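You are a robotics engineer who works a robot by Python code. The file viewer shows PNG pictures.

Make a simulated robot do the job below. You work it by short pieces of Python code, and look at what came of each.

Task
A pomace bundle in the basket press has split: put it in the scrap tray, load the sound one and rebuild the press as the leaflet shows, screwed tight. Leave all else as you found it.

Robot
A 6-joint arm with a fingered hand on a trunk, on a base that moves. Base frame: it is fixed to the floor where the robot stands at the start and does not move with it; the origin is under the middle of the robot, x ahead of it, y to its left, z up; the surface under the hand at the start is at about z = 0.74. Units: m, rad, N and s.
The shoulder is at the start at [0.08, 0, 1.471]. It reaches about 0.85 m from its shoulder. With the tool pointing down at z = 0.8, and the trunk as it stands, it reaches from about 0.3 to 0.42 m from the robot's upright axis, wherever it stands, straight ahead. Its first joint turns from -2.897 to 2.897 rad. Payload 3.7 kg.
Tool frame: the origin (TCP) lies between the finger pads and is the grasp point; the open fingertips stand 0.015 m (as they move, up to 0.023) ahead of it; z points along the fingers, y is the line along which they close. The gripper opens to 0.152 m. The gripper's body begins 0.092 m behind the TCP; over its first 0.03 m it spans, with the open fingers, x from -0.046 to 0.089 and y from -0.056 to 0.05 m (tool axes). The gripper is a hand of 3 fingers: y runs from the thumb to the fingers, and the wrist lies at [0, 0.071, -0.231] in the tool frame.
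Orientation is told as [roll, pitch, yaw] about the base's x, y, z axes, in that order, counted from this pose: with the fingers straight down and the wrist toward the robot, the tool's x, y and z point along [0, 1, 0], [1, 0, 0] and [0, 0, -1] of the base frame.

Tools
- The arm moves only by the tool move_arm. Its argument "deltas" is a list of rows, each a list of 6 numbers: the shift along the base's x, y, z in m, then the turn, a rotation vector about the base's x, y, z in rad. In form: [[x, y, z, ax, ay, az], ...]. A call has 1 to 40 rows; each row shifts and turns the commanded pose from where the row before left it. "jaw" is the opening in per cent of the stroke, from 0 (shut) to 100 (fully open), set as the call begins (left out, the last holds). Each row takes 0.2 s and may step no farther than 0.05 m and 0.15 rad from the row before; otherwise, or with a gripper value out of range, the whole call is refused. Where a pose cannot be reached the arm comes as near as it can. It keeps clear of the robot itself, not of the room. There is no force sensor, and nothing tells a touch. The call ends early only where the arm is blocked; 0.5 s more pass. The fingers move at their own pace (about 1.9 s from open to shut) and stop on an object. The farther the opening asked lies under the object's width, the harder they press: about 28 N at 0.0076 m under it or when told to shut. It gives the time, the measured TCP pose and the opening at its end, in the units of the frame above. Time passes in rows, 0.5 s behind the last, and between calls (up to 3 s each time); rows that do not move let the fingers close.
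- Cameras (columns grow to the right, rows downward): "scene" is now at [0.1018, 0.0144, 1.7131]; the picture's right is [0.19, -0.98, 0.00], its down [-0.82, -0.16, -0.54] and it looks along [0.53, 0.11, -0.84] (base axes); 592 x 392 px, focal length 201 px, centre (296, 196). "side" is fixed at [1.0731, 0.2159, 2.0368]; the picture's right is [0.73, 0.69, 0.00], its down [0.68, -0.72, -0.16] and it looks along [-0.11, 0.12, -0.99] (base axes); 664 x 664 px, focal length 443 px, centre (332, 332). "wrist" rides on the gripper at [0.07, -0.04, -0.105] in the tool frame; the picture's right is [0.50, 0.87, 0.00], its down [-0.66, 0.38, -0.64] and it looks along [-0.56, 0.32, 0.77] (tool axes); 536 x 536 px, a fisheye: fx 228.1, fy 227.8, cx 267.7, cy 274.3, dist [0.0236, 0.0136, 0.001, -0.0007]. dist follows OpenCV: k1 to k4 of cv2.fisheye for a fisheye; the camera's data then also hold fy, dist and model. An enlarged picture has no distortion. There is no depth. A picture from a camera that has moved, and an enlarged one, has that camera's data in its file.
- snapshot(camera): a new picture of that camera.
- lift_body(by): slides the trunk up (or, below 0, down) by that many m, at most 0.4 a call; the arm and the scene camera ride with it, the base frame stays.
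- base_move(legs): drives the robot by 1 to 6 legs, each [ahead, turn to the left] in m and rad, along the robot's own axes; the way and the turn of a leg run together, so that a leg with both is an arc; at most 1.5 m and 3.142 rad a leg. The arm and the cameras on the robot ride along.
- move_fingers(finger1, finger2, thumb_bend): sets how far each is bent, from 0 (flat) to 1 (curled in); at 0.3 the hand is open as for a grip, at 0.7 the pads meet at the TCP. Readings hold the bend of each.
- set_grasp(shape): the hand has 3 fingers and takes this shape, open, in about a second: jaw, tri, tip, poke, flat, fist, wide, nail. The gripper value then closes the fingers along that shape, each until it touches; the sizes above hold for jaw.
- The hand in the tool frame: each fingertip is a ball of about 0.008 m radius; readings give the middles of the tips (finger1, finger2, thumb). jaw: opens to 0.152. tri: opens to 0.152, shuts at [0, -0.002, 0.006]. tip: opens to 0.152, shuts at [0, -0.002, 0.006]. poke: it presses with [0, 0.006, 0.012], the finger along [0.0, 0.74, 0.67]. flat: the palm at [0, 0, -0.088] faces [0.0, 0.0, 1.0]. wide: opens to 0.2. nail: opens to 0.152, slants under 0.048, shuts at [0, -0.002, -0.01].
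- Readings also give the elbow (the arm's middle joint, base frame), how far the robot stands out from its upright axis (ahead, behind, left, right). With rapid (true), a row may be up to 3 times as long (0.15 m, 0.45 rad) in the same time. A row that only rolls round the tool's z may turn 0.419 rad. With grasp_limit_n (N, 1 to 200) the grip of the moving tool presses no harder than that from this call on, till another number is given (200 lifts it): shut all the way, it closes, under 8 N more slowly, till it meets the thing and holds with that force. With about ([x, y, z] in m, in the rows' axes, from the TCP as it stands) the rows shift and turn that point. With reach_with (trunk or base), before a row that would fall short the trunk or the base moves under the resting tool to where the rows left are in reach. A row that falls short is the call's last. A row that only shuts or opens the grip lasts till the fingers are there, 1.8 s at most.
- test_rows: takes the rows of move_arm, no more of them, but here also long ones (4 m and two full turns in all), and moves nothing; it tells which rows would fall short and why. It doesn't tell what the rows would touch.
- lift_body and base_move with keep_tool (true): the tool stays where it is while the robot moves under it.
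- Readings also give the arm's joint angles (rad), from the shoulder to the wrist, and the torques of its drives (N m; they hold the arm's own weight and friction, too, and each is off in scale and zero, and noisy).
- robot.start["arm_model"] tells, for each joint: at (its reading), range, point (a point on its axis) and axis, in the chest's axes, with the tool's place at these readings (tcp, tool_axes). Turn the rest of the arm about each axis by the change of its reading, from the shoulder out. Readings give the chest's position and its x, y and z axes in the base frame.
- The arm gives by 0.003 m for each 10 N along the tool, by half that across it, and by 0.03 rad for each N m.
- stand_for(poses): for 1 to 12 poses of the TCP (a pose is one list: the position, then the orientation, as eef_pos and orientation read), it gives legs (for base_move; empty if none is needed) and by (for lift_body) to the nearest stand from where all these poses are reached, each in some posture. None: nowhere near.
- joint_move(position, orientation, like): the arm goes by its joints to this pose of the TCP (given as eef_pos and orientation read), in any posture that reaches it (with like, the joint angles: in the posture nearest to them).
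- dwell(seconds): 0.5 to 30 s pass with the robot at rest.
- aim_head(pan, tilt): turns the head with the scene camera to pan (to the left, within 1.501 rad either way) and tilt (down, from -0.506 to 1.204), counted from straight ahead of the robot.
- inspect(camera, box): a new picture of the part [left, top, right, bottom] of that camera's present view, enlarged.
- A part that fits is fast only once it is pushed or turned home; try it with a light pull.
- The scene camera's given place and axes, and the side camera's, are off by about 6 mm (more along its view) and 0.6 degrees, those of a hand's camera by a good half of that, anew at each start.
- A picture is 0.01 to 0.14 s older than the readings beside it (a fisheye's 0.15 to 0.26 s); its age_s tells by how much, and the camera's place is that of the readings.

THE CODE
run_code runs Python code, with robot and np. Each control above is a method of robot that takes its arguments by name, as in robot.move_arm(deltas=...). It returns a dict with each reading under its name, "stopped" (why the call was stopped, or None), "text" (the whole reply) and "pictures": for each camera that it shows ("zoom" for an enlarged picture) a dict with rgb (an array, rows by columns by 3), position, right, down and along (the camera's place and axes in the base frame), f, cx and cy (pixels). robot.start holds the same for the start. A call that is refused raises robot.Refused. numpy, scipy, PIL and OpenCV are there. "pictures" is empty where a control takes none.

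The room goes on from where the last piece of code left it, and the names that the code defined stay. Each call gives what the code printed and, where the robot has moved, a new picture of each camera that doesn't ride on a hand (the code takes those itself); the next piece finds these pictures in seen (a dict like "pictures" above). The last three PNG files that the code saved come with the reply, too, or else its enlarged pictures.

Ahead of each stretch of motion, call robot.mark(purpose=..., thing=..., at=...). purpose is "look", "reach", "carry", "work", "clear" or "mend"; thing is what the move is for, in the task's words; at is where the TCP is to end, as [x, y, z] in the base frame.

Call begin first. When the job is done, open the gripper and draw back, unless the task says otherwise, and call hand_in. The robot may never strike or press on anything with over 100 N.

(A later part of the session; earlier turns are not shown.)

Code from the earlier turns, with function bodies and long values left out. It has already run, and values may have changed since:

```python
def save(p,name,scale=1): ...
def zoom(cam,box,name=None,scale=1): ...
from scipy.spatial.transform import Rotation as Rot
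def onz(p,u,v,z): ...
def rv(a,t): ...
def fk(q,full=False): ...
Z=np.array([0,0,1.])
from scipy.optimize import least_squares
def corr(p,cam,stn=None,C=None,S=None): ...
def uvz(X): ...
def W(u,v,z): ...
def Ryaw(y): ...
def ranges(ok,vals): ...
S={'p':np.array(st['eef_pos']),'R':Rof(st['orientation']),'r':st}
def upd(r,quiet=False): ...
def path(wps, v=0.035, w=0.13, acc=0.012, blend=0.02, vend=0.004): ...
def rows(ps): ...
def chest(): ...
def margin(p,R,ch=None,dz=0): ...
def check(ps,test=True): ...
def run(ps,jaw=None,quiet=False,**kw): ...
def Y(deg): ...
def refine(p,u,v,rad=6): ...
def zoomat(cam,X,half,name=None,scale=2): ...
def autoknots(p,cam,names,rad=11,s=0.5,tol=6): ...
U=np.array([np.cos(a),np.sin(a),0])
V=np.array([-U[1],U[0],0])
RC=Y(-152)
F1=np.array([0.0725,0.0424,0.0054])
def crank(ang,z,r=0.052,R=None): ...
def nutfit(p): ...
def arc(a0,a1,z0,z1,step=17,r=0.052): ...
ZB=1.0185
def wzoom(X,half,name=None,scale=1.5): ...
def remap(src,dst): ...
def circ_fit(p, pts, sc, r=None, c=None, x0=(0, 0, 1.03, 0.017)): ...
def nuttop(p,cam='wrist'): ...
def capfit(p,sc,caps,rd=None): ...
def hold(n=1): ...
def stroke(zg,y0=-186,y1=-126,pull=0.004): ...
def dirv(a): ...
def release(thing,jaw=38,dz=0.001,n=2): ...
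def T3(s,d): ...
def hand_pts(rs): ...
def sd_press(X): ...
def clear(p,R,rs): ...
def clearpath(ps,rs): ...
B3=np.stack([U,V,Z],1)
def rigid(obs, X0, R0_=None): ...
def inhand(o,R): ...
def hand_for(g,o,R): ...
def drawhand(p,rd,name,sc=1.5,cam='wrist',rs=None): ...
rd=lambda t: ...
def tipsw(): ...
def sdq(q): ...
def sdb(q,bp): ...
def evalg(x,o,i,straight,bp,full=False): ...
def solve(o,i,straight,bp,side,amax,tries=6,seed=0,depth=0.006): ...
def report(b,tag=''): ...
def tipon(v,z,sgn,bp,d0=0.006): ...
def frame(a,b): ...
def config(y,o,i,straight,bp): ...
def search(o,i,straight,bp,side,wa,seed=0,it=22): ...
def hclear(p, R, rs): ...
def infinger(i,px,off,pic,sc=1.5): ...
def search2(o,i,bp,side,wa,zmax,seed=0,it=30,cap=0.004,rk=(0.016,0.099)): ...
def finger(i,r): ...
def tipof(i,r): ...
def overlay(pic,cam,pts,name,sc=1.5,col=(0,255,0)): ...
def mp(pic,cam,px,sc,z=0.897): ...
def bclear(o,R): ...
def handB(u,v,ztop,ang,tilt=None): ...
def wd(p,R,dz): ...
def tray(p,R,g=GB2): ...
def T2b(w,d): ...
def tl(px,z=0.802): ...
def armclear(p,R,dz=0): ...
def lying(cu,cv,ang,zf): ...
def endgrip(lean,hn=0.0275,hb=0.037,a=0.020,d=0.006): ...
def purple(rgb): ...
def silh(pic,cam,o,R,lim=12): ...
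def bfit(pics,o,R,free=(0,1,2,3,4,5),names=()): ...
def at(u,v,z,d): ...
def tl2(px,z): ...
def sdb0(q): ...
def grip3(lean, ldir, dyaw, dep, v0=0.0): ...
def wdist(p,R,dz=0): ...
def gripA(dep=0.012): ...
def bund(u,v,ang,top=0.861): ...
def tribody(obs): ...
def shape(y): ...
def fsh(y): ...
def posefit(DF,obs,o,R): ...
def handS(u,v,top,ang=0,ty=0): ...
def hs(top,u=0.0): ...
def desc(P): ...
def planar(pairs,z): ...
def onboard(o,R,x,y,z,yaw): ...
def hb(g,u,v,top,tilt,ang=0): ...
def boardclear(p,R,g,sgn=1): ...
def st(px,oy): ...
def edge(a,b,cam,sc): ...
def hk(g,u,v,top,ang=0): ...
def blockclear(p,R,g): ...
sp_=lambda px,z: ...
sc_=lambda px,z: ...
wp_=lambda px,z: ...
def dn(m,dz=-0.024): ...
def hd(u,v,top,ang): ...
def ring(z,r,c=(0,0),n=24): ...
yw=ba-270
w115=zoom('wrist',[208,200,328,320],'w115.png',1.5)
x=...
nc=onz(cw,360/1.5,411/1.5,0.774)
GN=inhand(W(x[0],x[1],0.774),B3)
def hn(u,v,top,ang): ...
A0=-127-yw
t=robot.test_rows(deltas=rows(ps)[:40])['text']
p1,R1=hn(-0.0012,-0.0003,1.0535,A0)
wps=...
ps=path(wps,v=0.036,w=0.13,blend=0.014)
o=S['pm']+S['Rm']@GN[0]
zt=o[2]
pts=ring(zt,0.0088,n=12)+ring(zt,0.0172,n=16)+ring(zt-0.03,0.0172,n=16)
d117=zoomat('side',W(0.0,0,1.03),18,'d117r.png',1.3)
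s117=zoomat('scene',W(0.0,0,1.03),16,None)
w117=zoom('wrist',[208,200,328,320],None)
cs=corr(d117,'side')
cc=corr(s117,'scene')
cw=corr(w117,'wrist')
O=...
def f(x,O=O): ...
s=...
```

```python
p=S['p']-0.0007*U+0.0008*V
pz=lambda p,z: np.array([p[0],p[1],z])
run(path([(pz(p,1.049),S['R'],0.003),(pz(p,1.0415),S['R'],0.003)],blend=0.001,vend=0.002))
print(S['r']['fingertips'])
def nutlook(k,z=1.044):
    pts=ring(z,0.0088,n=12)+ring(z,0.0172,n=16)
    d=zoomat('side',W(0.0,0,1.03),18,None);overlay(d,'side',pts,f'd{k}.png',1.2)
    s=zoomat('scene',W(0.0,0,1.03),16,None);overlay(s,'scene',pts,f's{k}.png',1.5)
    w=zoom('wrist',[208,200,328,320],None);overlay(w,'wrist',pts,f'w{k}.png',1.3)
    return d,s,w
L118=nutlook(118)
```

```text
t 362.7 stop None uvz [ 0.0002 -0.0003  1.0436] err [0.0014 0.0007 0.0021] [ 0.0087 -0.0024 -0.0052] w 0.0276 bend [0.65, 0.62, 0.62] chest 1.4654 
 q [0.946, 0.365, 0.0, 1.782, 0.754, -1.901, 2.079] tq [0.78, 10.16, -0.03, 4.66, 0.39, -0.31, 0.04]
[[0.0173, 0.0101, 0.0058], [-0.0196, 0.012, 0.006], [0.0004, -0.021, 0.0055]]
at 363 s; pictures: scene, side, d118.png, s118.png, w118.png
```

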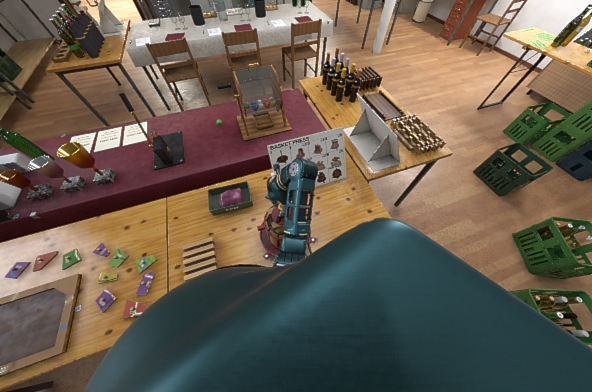

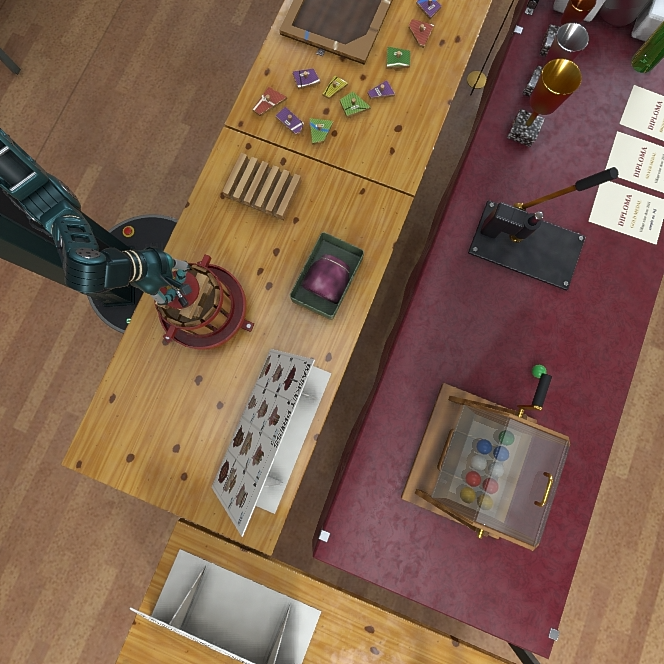

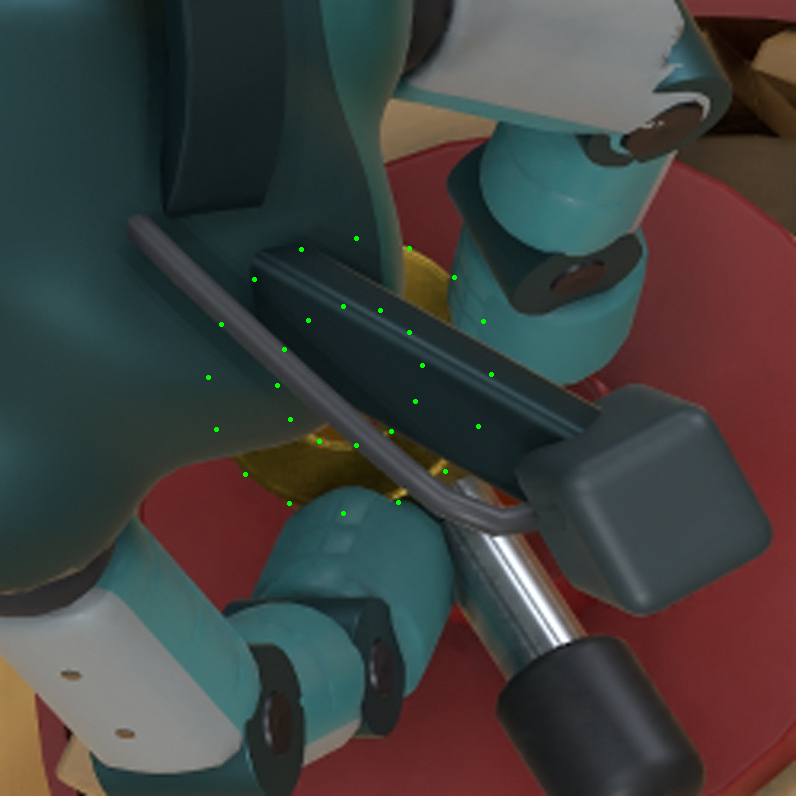

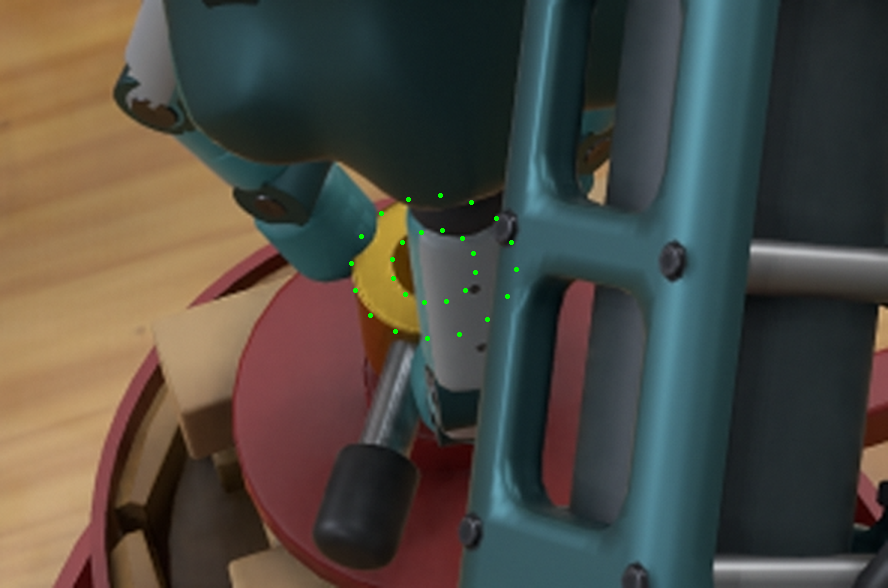

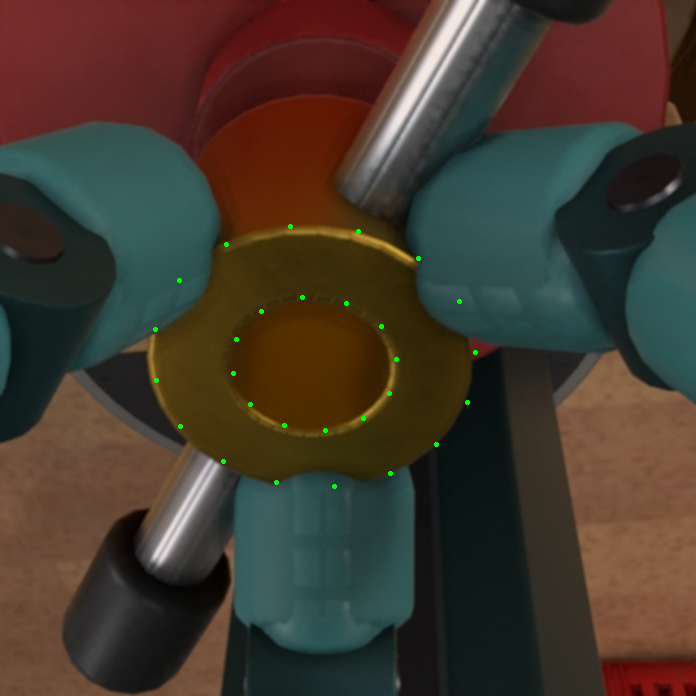

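```python
p=W(-0.0008,-0.0004,1.0408)
ps=path([(p,Y(-186))],v=0.03,w=0.12)
print(np.round([margin(*a)[1] for a in ps],2))
robot.mark(purpose='work',thing='nut',at=list(map(float,p)))
run(ps);print(S['r']['fingertips'])
w119=zoom('wrist',[188,180,348,340],None);print(nuttop(w119))
run(path([(pz(p,1.0462),S['R'],0.003)],vend=0.002));print(S['r']['fingertips'])
w120=zoom('wrist',[188,180,348,340],None);print(nuttop(w120))
L120=nutlook(120,1.0437)
```

```text
[0.12 0.17 0.22 0.27 0.32 0.36 0.37 0.27 0.16 0.09 0.06]
t 365.4 stop None uvz [-0.0008 -0.0004  1.0427] err [ 0.     -0.      0.0019] [ 0.0104 -0.0001  0.0021] w 0.0276 bend [0.65, 0.62, 0.62] chest 1.4659 
 q [0.817, 0.23, 0.0, 1.995, 0.171, -1.541, 2.943] tq [-0.05, 8.76, -0.36, 4.85, 0.47, 0.48, 0.11]
[[0.0173, 0.0101, 0.0058], [-0.0196, 0.012, 0.006], [0.0004, -0.021, 0.0055]]
(array([-0.0001, -0.    ,  1.0433,  0.0164]), array([-0.0016,  0.0028,  1.039 ,  0.0172]))
t 366.3 stop None uvz [-0.0012 -0.001   1.0428] err [-0.0002 -0.0007 -0.0034] [0.0069 0.0051 0.0011] w 0.0276 bend [0.64, 0.62, 0.62] chest 1.4658 
 q [0.817, 0.234, 0.0, 1.995, 0.171, -1.552, 2.944] tq [-0.15, 13.88, -0.2, 8.22, 0.84, 1.21, 0.11]
[[0.0173, 0.0101, 0.0058], [-0.0196, 0.012, 0.006], [0.0004, -0.021, 0.0055]]
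(array([-0.0002, -0.0001,  1.0444,  0.0163]), array([-0.0026,  0.003 ,  1.0394,  0.0171]))
at 366 s; pictures: scene, side, d120.png, s120.png, w120.png
```

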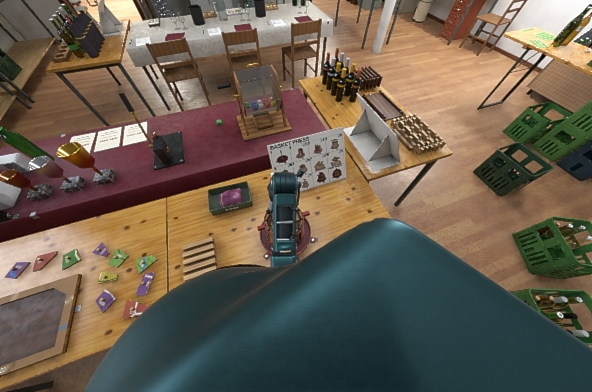

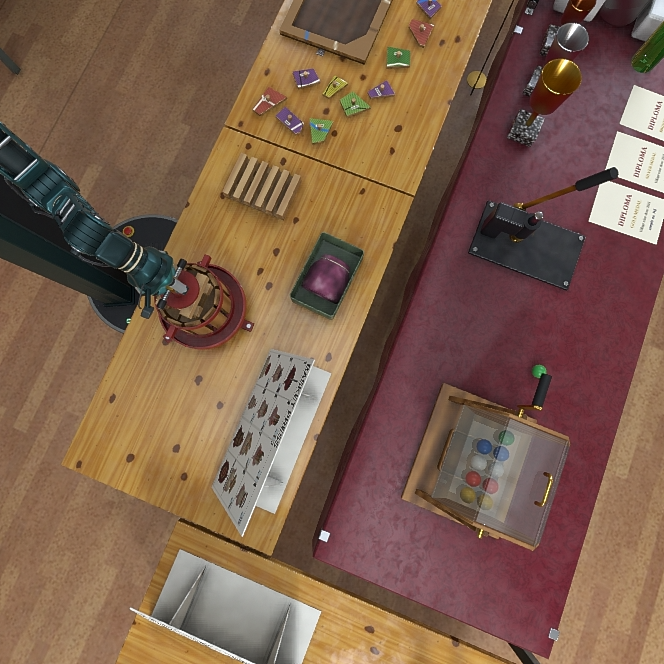

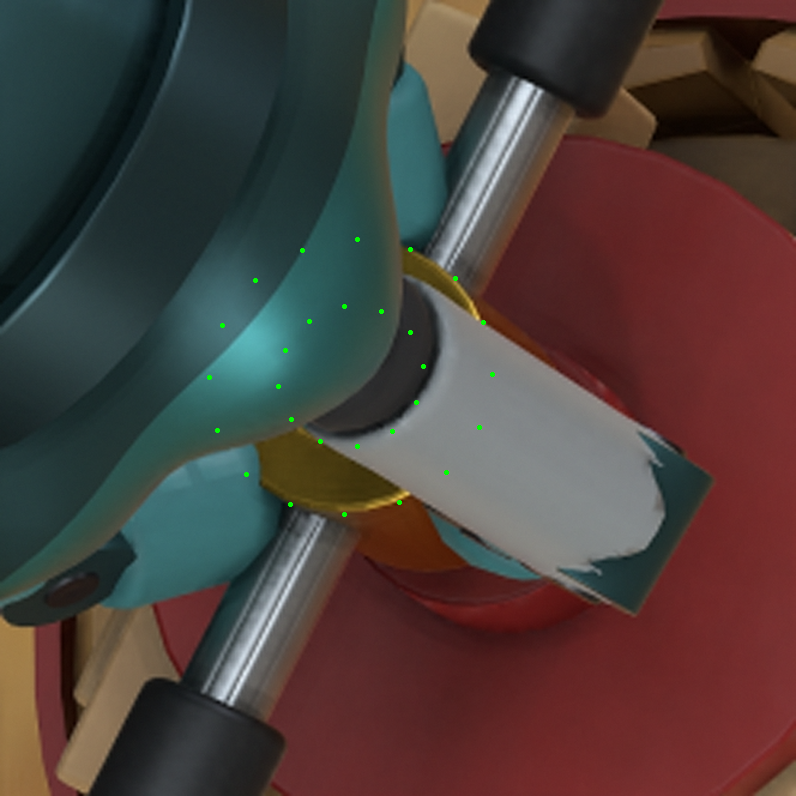

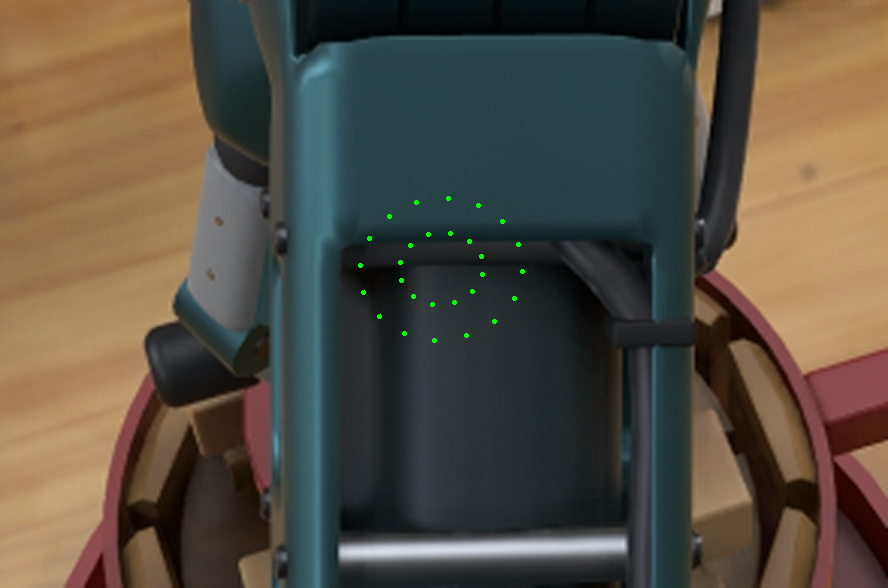

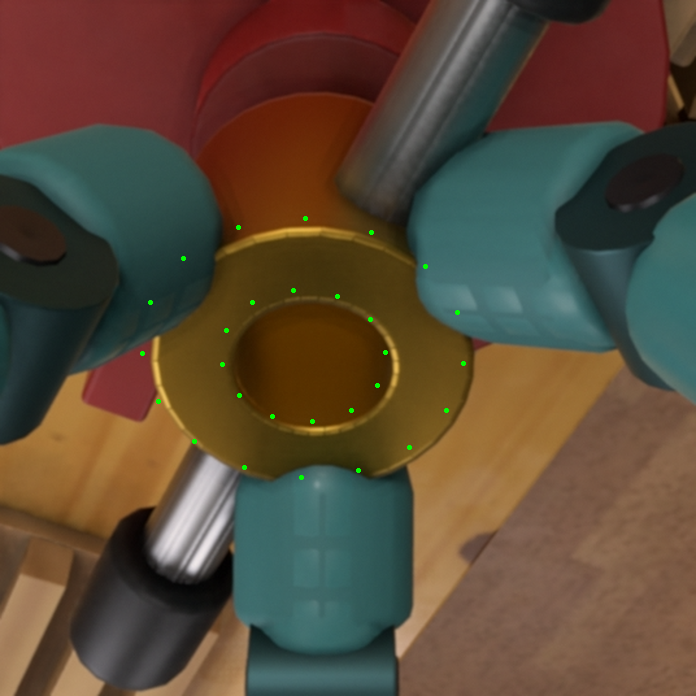

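```python
print(F1,ZB,Rot.from_matrix(RC@Y(0).T).as_rotvec(degrees=True))
F2=F1*np.array([-1,1,1])
def crank2(ang,z,yaw,r=0.052):
    R=Y(yaw);a=np.radians(ang);return (W(r*np.cos(a),r*np.sin(a),z)-R@F2,R)
for yaw in (-195,-186,-178,-170,-160,-150):
    for z in (1.027,1.012):
        m=[margin(*crank2(a,z,yaw))[1] for a in range(0,360,30)];print(yaw,z,np.round(m,2))
print('f1',np.round([margin(*crank(a,1.027))[1] for a in range(0,360,30)],2))
c=corr(L120[0],'side');k1=uvz(onz(c,545/1.2,95/1.2,1.035));k2=uvz(onz(c,217/1.2,705/1.2,1.035));print(k1,k2,np.degrees(np.arctan2(*(k1-k2)[1::-1])))
P,Rd=finger(1,0.084);print(np.c_[P,Rd].round(4))
```

```text
[0.0725 0.0424 0.0054] 1.0185 [  -0.   -0. -152.]
-195 1.027 [ 0.02 -0.02 -0.05 -0.05 -0.01  0.05  0.11  0.16  0.17  0.17  0.13  0.08]
-195 1.012 [ 0.03 -0.02 -0.05 -0.04 -0.01  0.06  0.12  0.17  0.19  0.18  0.14  0.09]
-186 1.027 [0.18 0.12 0.09 0.09 0.12 0.18 0.24 0.29 0.31 0.31 0.28 0.23]
-186 1.012 [0.19 0.13 0.1  0.1  0.13 0.19 0.25 0.3  0.33 0.32 0.29 0.24]
-178 1.027 [0.31 0.26 0.22 0.21 0.24 0.29 0.35 0.4  0.43 0.43 0.41 0.36]
-178 1.012 [0.32 0.27 0.23 0.23 0.26 0.31 0.37 0.42 0.45 0.45 0.43 0.38]
-170 1.027 [0.44 0.38 0.34 0.33 0.35 0.4  0.43 0.45 0.49 0.54 0.53 0.49]
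-170 1.012 [0.46 0.4  0.36 0.35 0.37 0.42 0.48 0.49 0.53 0.57 0.55 0.51]
-160 1.027 [0.6  0.54 0.49 0.48 0.45 0.41 0.39 0.4  0.44 0.5  0.56 0.6 ]
-160 1.012 [0.62 0.56 0.52 0.5  0.49 0.45 0.43 0.44 0.48 0.54 0.6  0.65]
-150 1.027 [0.57 0.55 0.51 0.45 0.4  0.36 0.33 0.34 0.38 0.44 0.51 0.56]
-150 1.012 [0.61 0.59 0.55 0.49 0.44 0.4  0.38 0.38 0.42 0.48 0.55 0.6 ]
f1 [0.43 0.37 0.32 0.3  0.31 0.36 0.33 0.32 0.32 0.35 0.4  0.44]
[0.0031 0.0423 1.035 ] [-0.0016 -0.0424  1.035 ] 86.83484760404794
[[-0.0369  0.0213 -0.0936  0.0119]
 [-0.0409  0.0236 -0.0871  0.0117]
 [-0.0449  0.0259 -0.0807  0.0116]
 [-0.0488  0.0282 -0.0743  0.0114]
 [-0.0528  0.0305 -0.0679  0.0113]
 [-0.0568  0.0328 -0.0614  0.0111]
 [-0.0608  0.0351 -0.055   0.011 ]
 [-0.0624  0.036  -0.0493  0.0107]
 [-0.0641  0.037  -0.0437  0.0103]
 [-0.0657  0.0379 -0.038   0.01  ]
 [-0.0673  0.0389 -0.0323  0.0097]
 [-0.069   0.0398 -0.0267  0.0093]
 [-0.0706  0.0407 -0.021   0.009 ]
 [-0.071   0.041  -0.0156  0.0088]
 [-0.0714  0.0412 -0.0102  0.0086]
 [-0.0719  0.0415 -0.0048  0.0084]
 [-0.0723  0.0417  0.0006  0.0082]
 [-0.0727  0.042   0.006   0.008 ]]
at 366 s; pictures: none, as the robot has not moved
```

```python
YC=-175
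def arc2(a0,a1,z0,z1,step=17,r=0.052):
    n=int(np.ceil(abs(a1-a0)/step))+2;w=np.ones(n);w[0]=.35;w[1]=.75;w[-1]=.35;w[-2]=.75;t=np.cumsum(w)/w.sum()
    return [crank2(a0+(a1-a0)*x,z0+(z1-z0)*x,YC,r) for x in t]
pA,RA=crank2(116,1.0275,YC)
robot.mark(purpose='work',thing='nut',at=list(map(float,crank2(107,1.012,YC)[0])))
p0=W(-0.0008,-0.0004,1.0428);R0_=S['R']
ts=[0,0,0,0.08,0.25,0.5,0.75,0.93,1.0]
ps=[(p0+(pA-p0)*t,Y(-186+(YC+186)*t)) for t in ts]
run(ps,jaw=100,grasp_limit_n=200)
print(tipsw())
d121=zoomat('side',W(0.0,0,1.03),34,'d121.png',1.2)
```

```text
t 368.5 stop None uvz [ 0.0273 -0.0234  1.0325] err [ 0.002  -0.0009 -0.0004] [ 0.0067  0.     -0.0029] w 0.152 bend [0.29, 0.3, 0.3] chest 1.4659 
 q [0.876, 0.316, 0.0, 1.82, 0.319, -1.504, 2.726] tq [0.25, 13.19, -0.15, 6.01, 0.09, 0.48, -0.12]
[[-0.0086 -0.1005  1.0259]
 [-0.0212  0.0461  1.0264]
 [ 0.1117 -0.0162  1.0265]]
at 369 s; pictures: scene, side, d121.png
```

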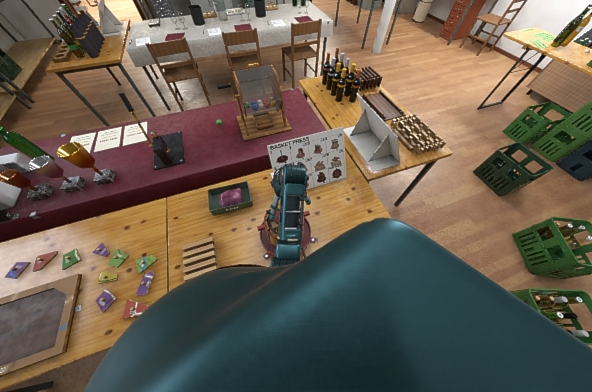

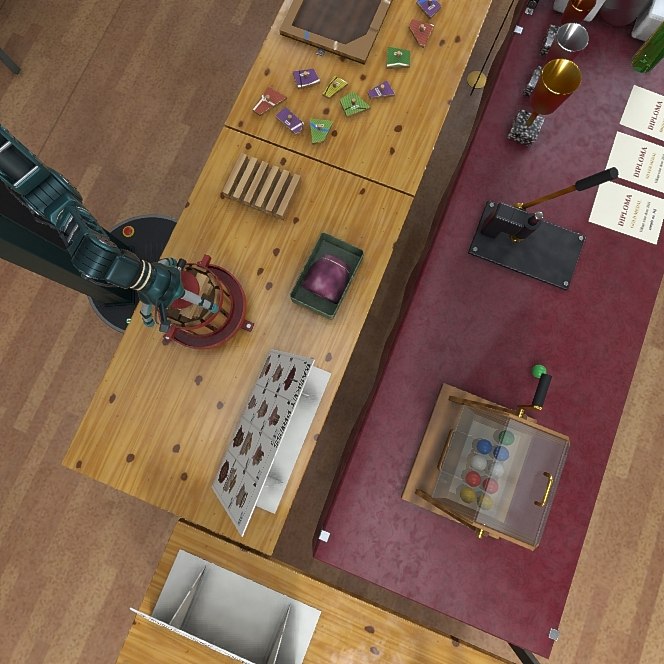

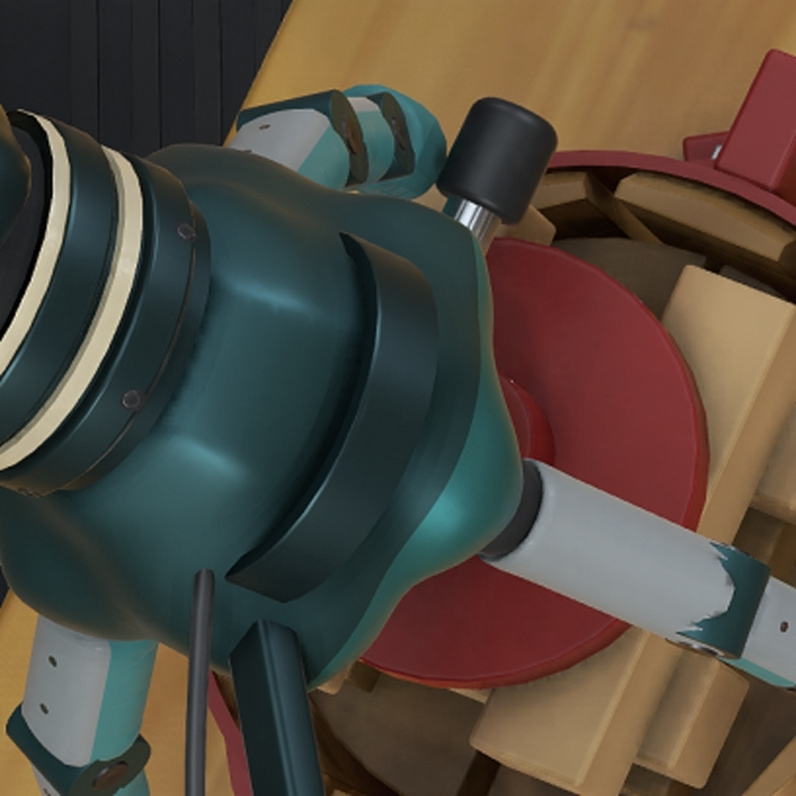

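```python
ps=arc2(116,-415,1.0275,1.0218,step=18);print(len(ps))
run(ps);print(tipsw())
def barlook(k,z):
    pts=ring(z,0.0088,n=12)+ring(z,0.0172,n=16)
    d=zoomat('side',W(0.0,0,1.02),32,None);overlay(d,'side',pts,f'd{k}.png',1.3)
    try: print(nutfit(d))
    except Exception as e: print(e)
    return d
d122=barlook(122,1.038)
s122=zoomat('scene',W(0.0,0,1.01),22,'s122.png',1.5)
```

```text
32
t 375.3 stop None uvz [ 0.0789 -0.111   1.0265] err [ 0.0005  0.0003 -0.0007] [ 0.0067  0.     -0.0079] w 0.152 bend [0.29, 0.3, 0.3] chest 1.4649 
 q [1.004, 0.56, 0.0, 1.381, 0.401, -1.36, 2.552] tq [1.48, 15.55, -0.09, 6.92, 0.16, 0.19, -0.31]
[[ 0.0426 -0.188   1.0199]
 [ 0.0313 -0.0424  1.0195]
 [ 0.1637 -0.1042  1.0195]]
(array([-0.    , -0.    ,  1.0381]), 0.7133678317120264)
at 375 s; pictures: scene, side, d122.png, s122.png
```

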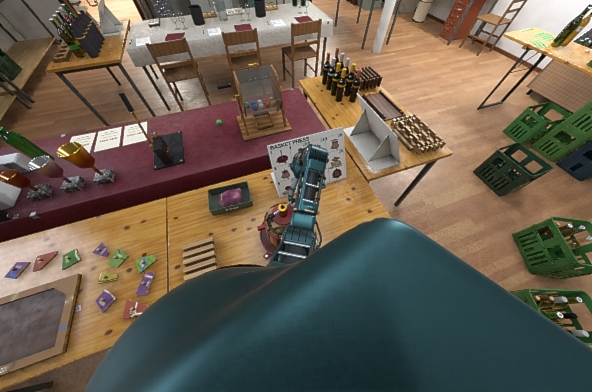

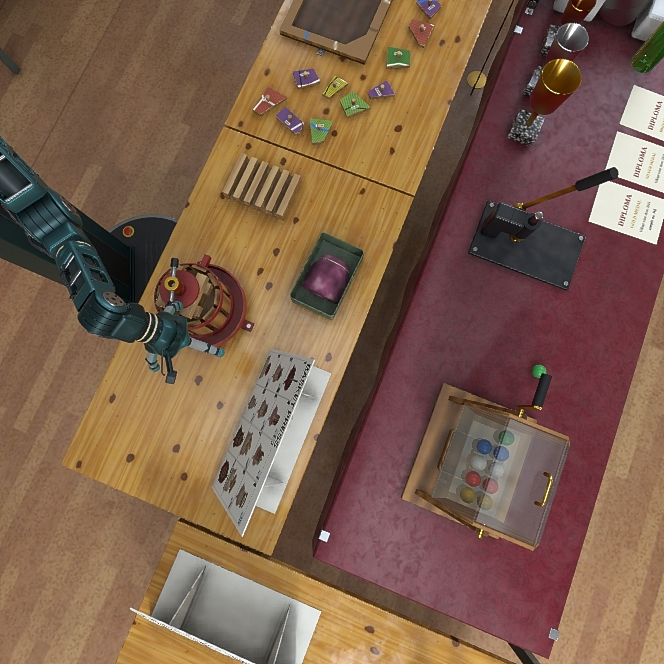

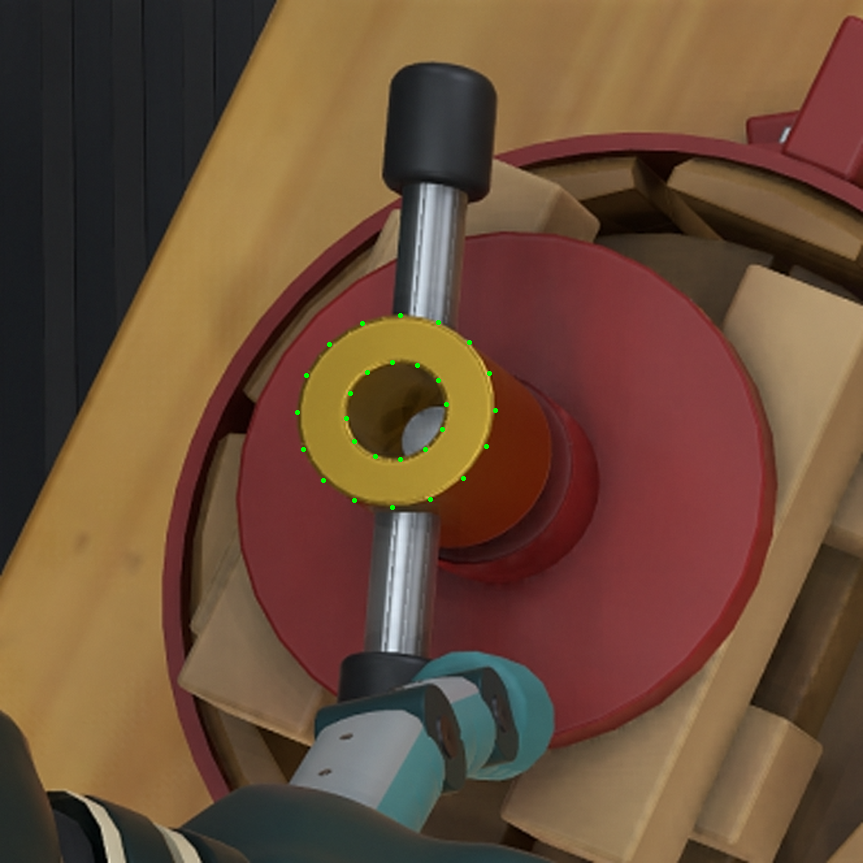

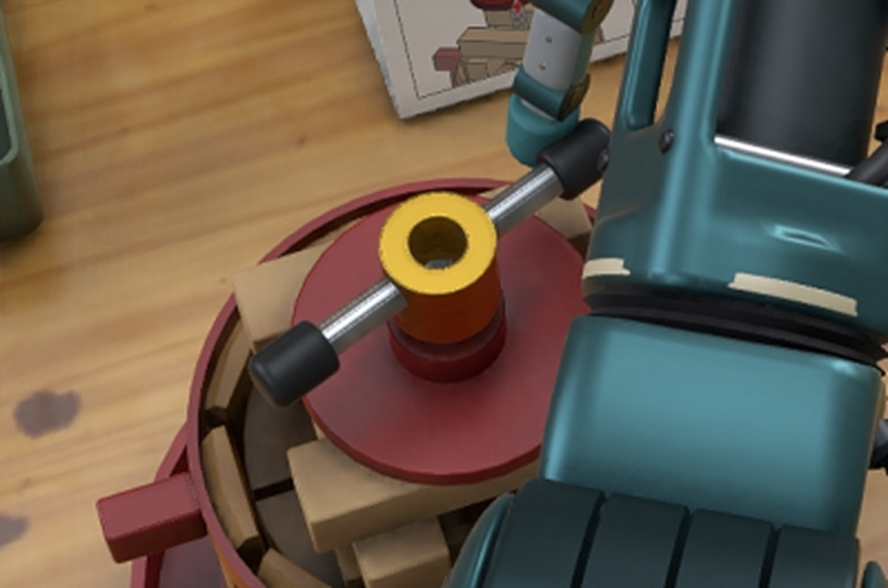

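```python
ps=arc2(-415,-1135,1.0218,1.0138,step=19);print(len(ps))
run(ps);print(tipsw())
d123=barlook(123,1.030)
s123=zoomat('scene',W(0.0,0,1.01),22,'s123.png',1.5)
w123=wzoom(W(0,0,1.005),60,'w123.png',1.4)
```

```text
40
t 383.7 stop None uvz [ 0.0777 -0.1108  1.0184] err [-0.0007  0.0001 -0.0008] [ 0.0058 -0.0004 -0.0089] w 0.1512 bend [0.29, 0.31, 0.3] chest 1.4649 
 q [1.005, 0.546, 0.0, 1.372, 0.405, -1.34, 2.539] tq [1.06, 15.92, -0.25, 6.3, 0.11, 0.21, -0.24]
[[ 0.0414 -0.1877  1.0119]
 [ 0.0314 -0.0433  1.0113]
 [ 0.1625 -0.104   1.0114]]
(array([0.    , 0.    , 1.0302]), 0.6983580346422857)
at 384 s; pictures: scene, side, d123.png, s123.png, w123.png
```

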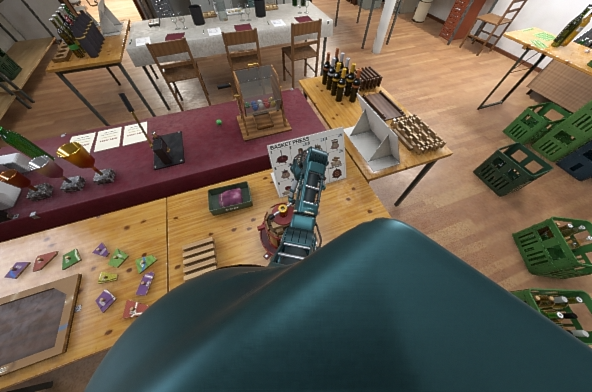

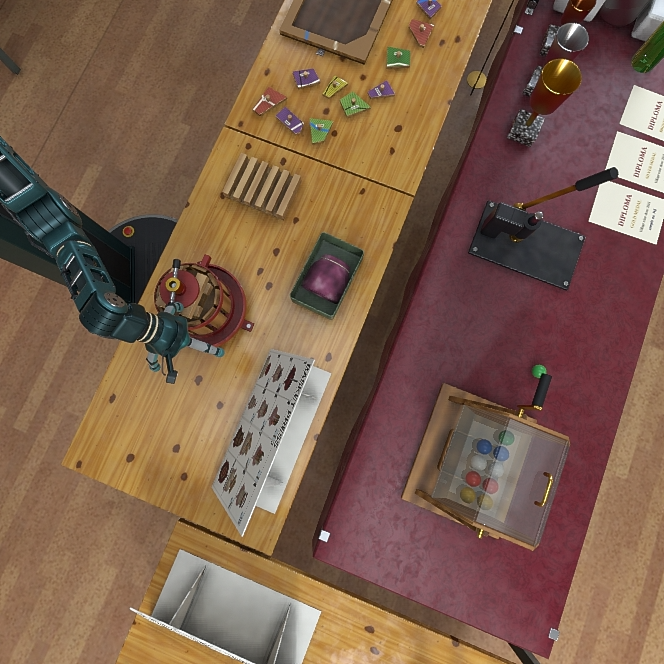

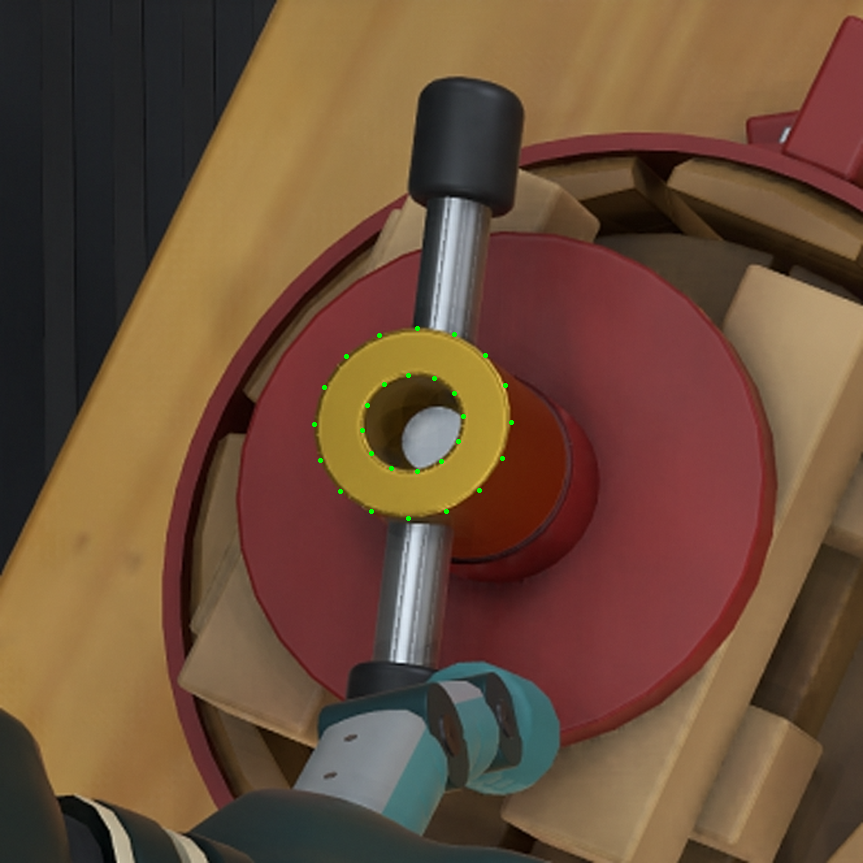

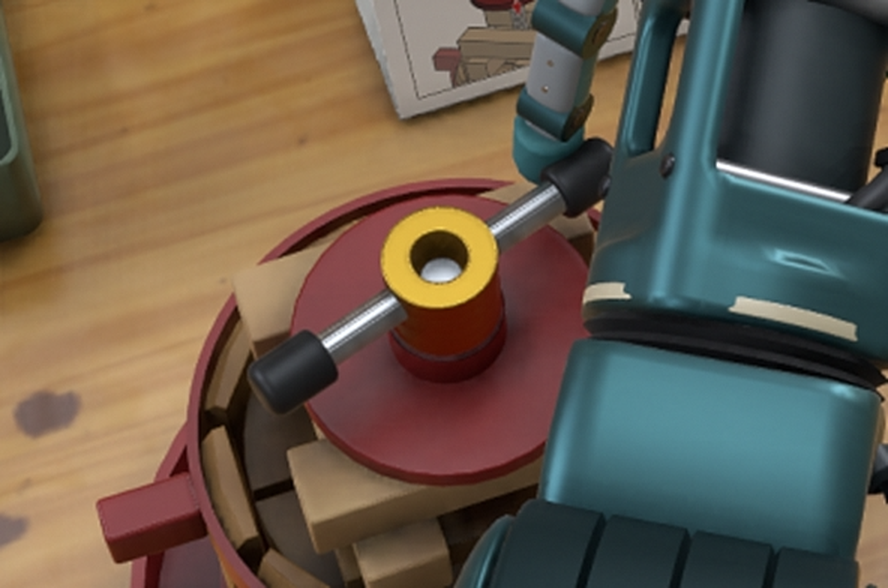

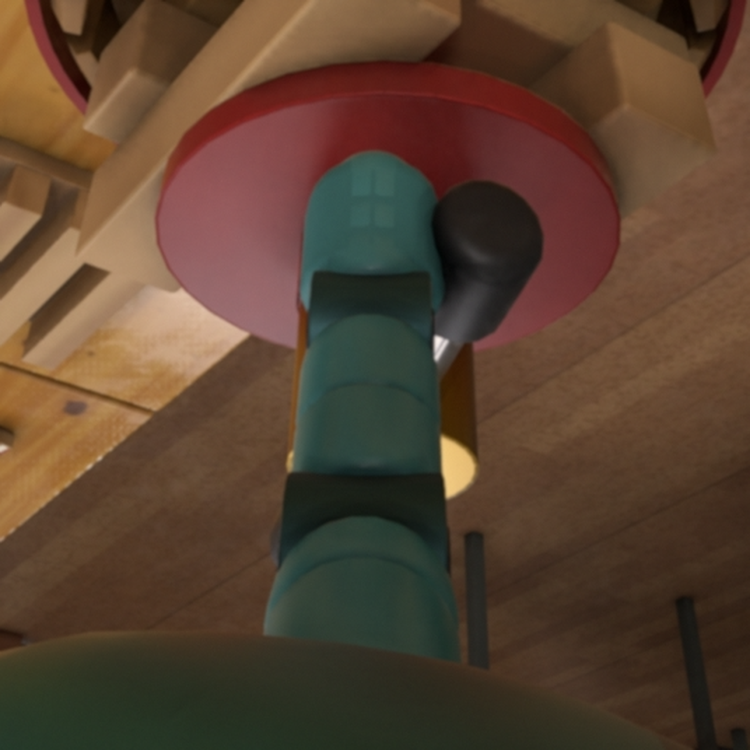

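```python
def tipang():
    t=tipsw()[1];return np.degrees(np.arctan2(t[1],t[0])),np.hypot(*t[:2]),t[2]
def wrap(a): return (a+180)%360-180
def lagrep(a):
    ta,r,z=tipang();lag=wrap(ta-a)
    print('cmd %.0f tip %.1f lag %.1f deg r %.4f z %.4f'%(wrap(a),ta,lag,r,z),'err',(B3.T@(S['pm']-S['p'])*1000).round(1),'rot',(B3.T@Rot.from_matrix(S['Rm']@S['R'].T).as_rotvec()).round(3),'tq',np.round(S['r']['joint_torques'],1) if 'joint_torques' in S['r'] else '')
    return lag
print([k for k in S['r'].keys()])
AC=-1135-90
run(arc2(-1135,AC,1.0138,1.0128,step=15));lagrep(AC)
d124=barlook(124,1.029)
```

```text
['stopped', 'text', 'time_s', 'eef_pos', 'orientation', 'grip_width', 'shape', 'bend', 'fingertips', 'joint angles', 'joint torques', 'elbow', "joints allow a turn about the tool's z of", 'trunk travel left (down, up)', 'robot x, y, heading', 'stands out', 'chest position', 'chest axes', 'head pan, tilt', 'pictures']
t 385.6 stop None uvz [ 0.0063 -0.0993  1.0169] err [ 0.0007 -0.0008 -0.0013] [ 0.0067 -0.0044 -0.0019] w 0.1519 bend [0.29, 0.3, 0.3] chest 1.4649 
 q [1.073, 0.353, 0.0, 1.698, 0.436, -1.485, 2.529] tq [0.33, 13.04, -0.23, 6.76, 0.67, 0.03, 0.01]
cmd -145 tip -145.2 lag -0.2 deg r 0.0517 z 1.0107 err [ 0.4 -1.  -1.3] rot [ 0.005 -0.007 -0.002] tq 
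(array([-0.    , -0.    ,  1.0291]), 0.7000152677572414)
at 386 s; pictures: scene, side, d124.png
```

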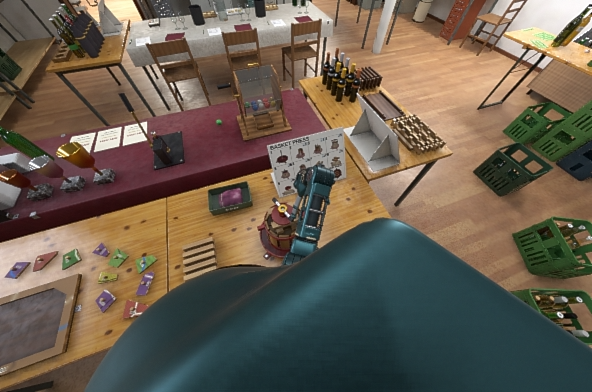

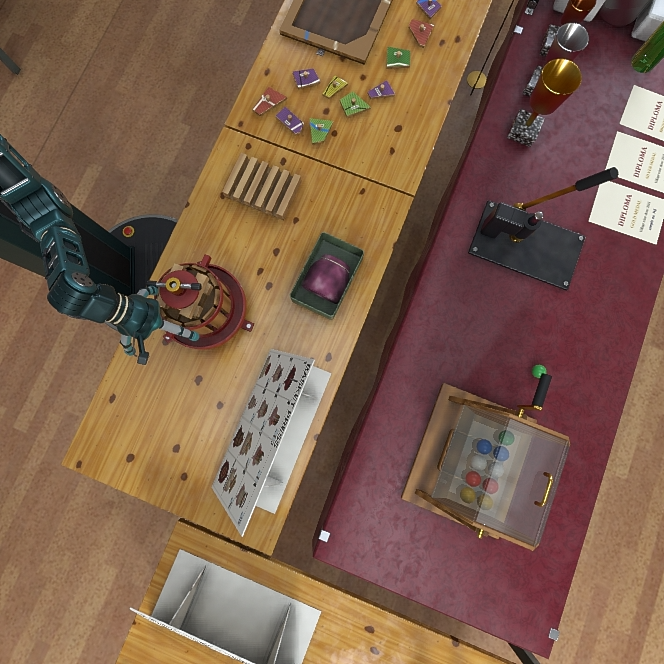

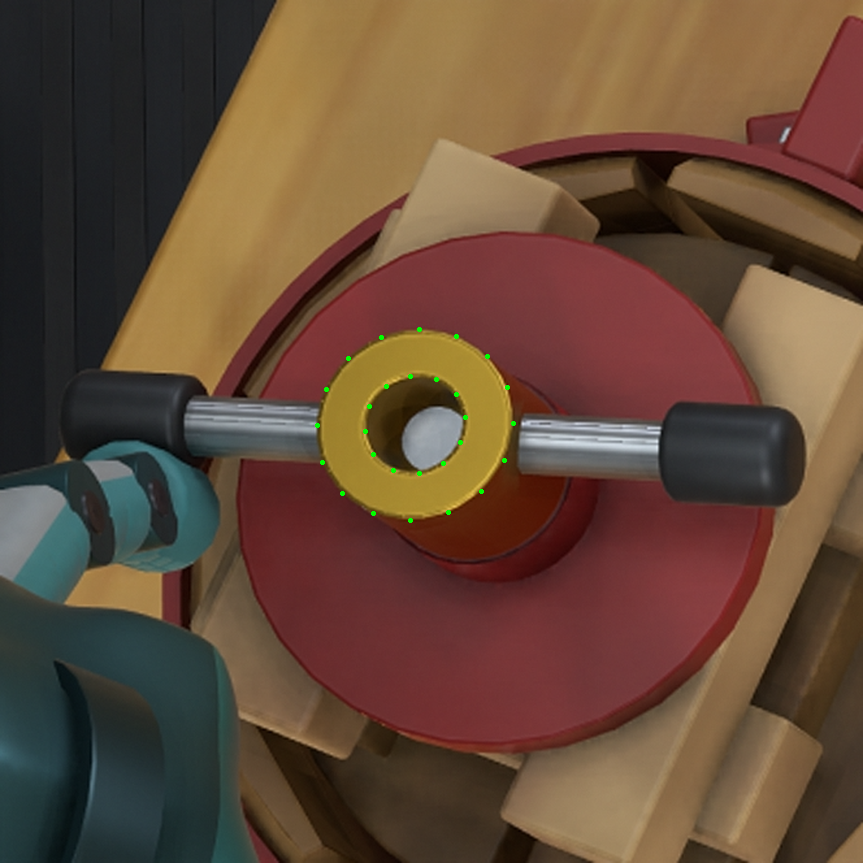

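```python
def lagrep(a):
    ta,r,z=tipang();lag=wrap(ta-a)
    print('cmd %.0f lag %.1f r %.4f z %.4f'%(wrap(a),lag,r,z),'err',(B3.T@(S['pm']-S['p'])*1000).round(1),'rot',(B3.T@Rot.from_matrix(S['Rm']@S['R'].T).as_rotvec()).round(3),'bend',S['r']['bend'],'tq',np.round(S['r']['joint torques'],1))
    return lag
for k in range(9):
    run([crank2(AC-7.5,1.0126,YC),crank2(AC-15,1.0125,YC)],quiet=True);AC-=15
    if lagrep(AC)>3: break
d125=barlook(125,1.0287)
s125=zoomat('scene',W(0.0,0,1.01),22,'s125.png',1.5)
w125=wzoom(W(0,0,1.005),60,'w125.png',1.4)
```

```text
cmd -160 lag -1.3 r 0.0513 z 1.0115 err [ 0.6  0.2 -0.1] rot [ 0.004 -0.007  0.   ] bend [0.29, 0.3, 0.3] tq [ 1.  12.7  0.1  6.3  0.6  0.2  0. ]
cmd -175 lag -0.6 r 0.0524 z 1.0092 err [ 0.1 -0.6 -2.5] rot [ 0.003 -0.005  0.002] bend [0.29, 0.29, 0.3] tq [ 0.5 11.5 -0.1  6.8  0.8  0.4 -0. ]
cmd 170 lag -0.7 r 0.0532 z 1.0110 err [-0.5 -0.2 -0.7] rot [ 0.003 -0.005  0.002] bend [0.29, 0.3, 0.3] tq [-0.  12.7 -0.1  6.2  0.5  0.3  0.1]
cmd 155 lag 0.5 r 0.0532 z 1.0114 err [-0.8 -1.  -0.5] rot [ 0.005 -0.003  0.002] bend [0.29, 0.3, 0.3] tq [ 0.8 10.7 -0.   6.6  0.7  0.4 -0. ]
cmd 140 lag 1.9 r 0.0533 z 1.0099 err [-1.1 -1.3 -1.9] rot [ 0.004 -0.004  0.009] bend [0.29, 0.3, 0.3] tq [-0.2 12.9  0.   6.4  1.5  0.7  0.4]
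cmd 125 lag 7.8 r 0.0532 z 1.0108 err [-4.7 -3.9 -1.3] rot [ 0.006 -0.001  0.017] bend [0.29, 0.3, 0.3] tq [-1.8 13.7 -0.2  6.7  2.6  1.4  1. ]
attempt to get argmax of an empty sequence
at 391 s; pictures: scene, side, d125.png, s125.png, w125.png
```

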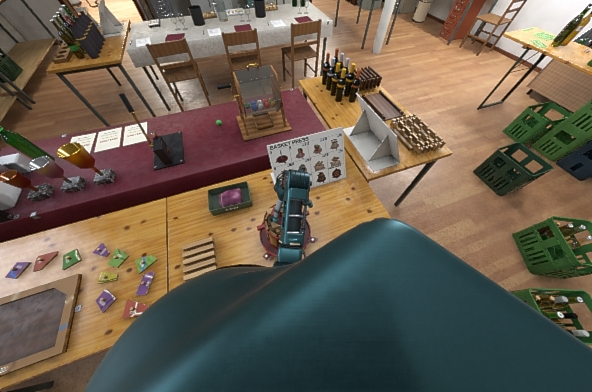

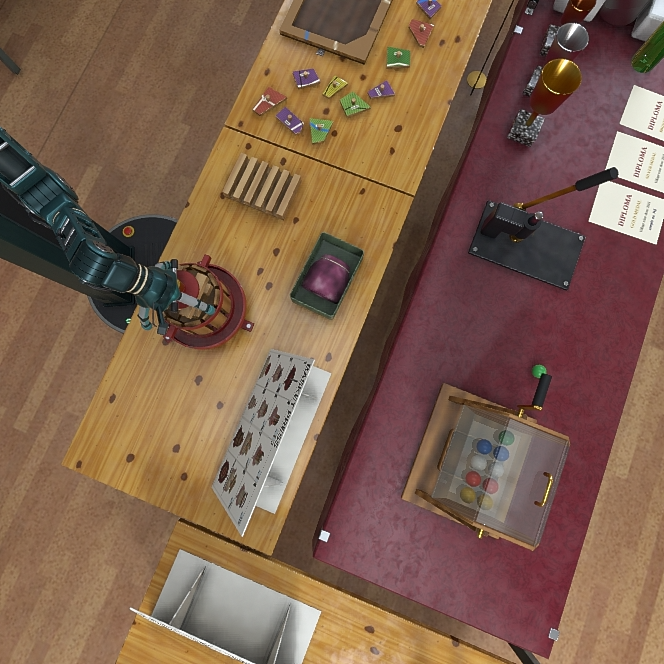

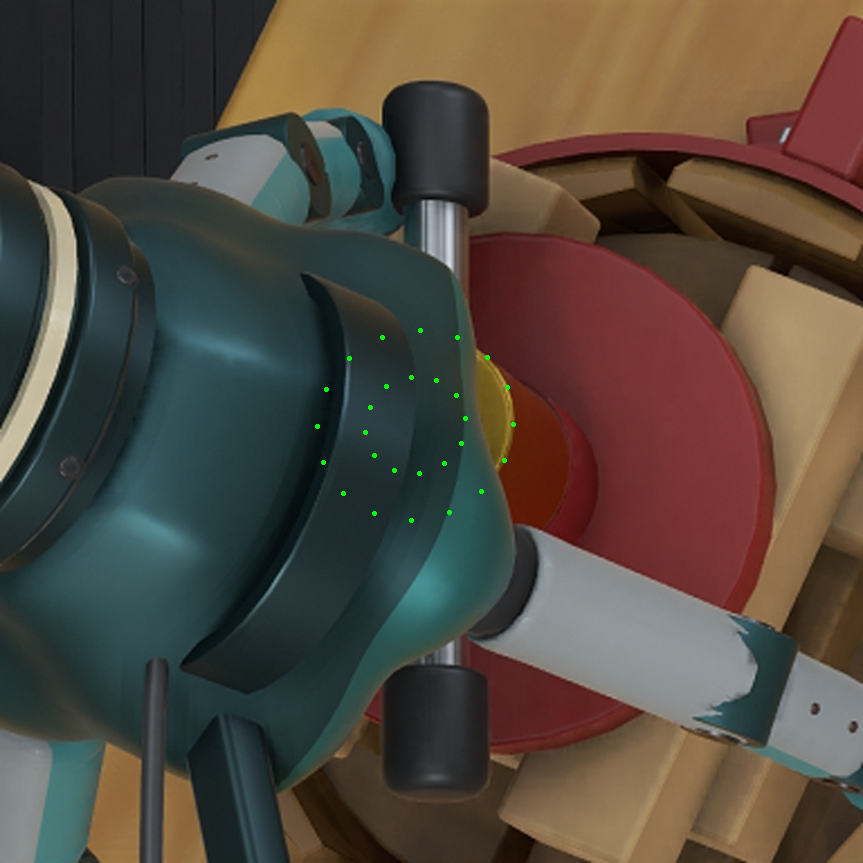

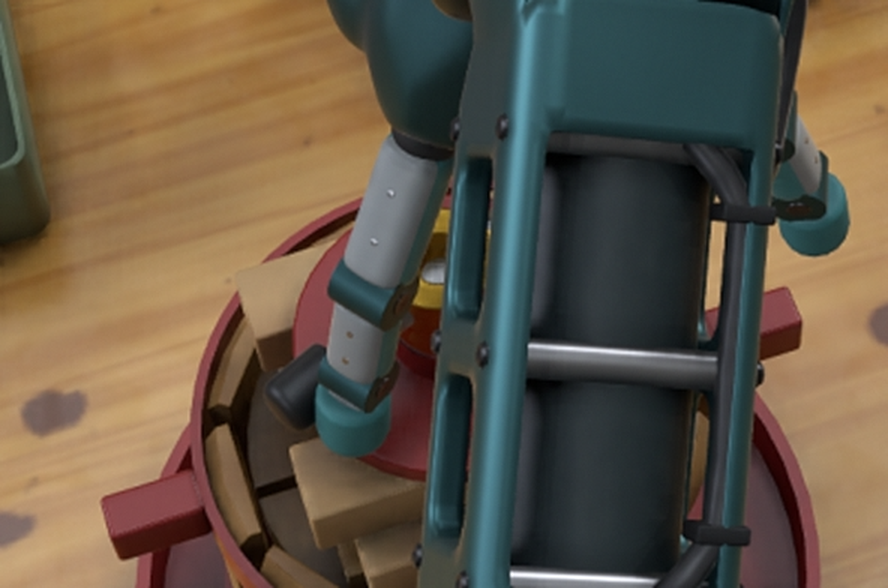

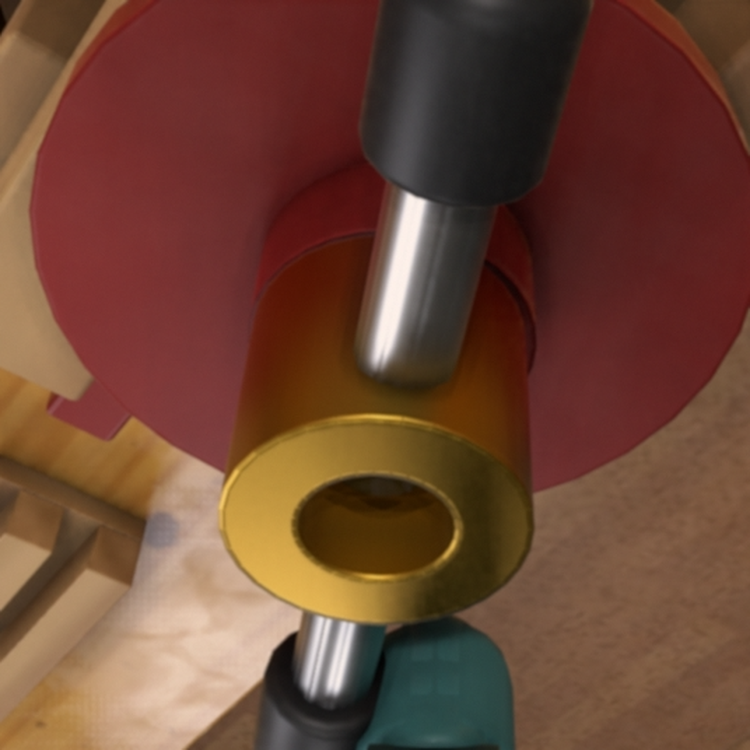

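```python
def tipforce(base=np.array([0.5,12.5,0,6.5,0.65,0.33,0.0])):
    q=np.array(S['r']['joint angles']);c,A=chest()
    def tp(q):
        r=fk(q);return A@(r[0]+r[1]@(F2-[0,0,0.008]))
    J=np.stack([(tp(q+1e-5*e)-tp(q))/1e-5 for e in np.eye(7)],1)
    d=np.array(S['r']['joint torques'])-base;w=1/np.array([.5,1,.2,.4,.2,.2,.1])
    F=np.linalg.lstsq(J.T*w[:,None],d*w,rcond=None)[0];return (B3.T@F).round(1),(J.T@F-d).round(1)
print(tipforce())
def barang(d,sc,a,b,z=1.02):
    c=corr(d,'side');k1=uvz(onz(c,a[0]/sc,a[1]/sc,z));k2=uvz(onz(c,b[0]/sc,b[1]/sc,z));return np.degrees(np.arctan2(*(k1-k2)[1::-1]))
print(barang(d125,1.3,(436,148),(436,732)))
```

```text
(array([6.1, 6.4, 0.2]), array([-0.5,  0.1,  0.2,  0.2, -0.5, -0. ,  0.1]))
115.0231593035784
at 391 s; pictures: none, as the robot has not moved
```

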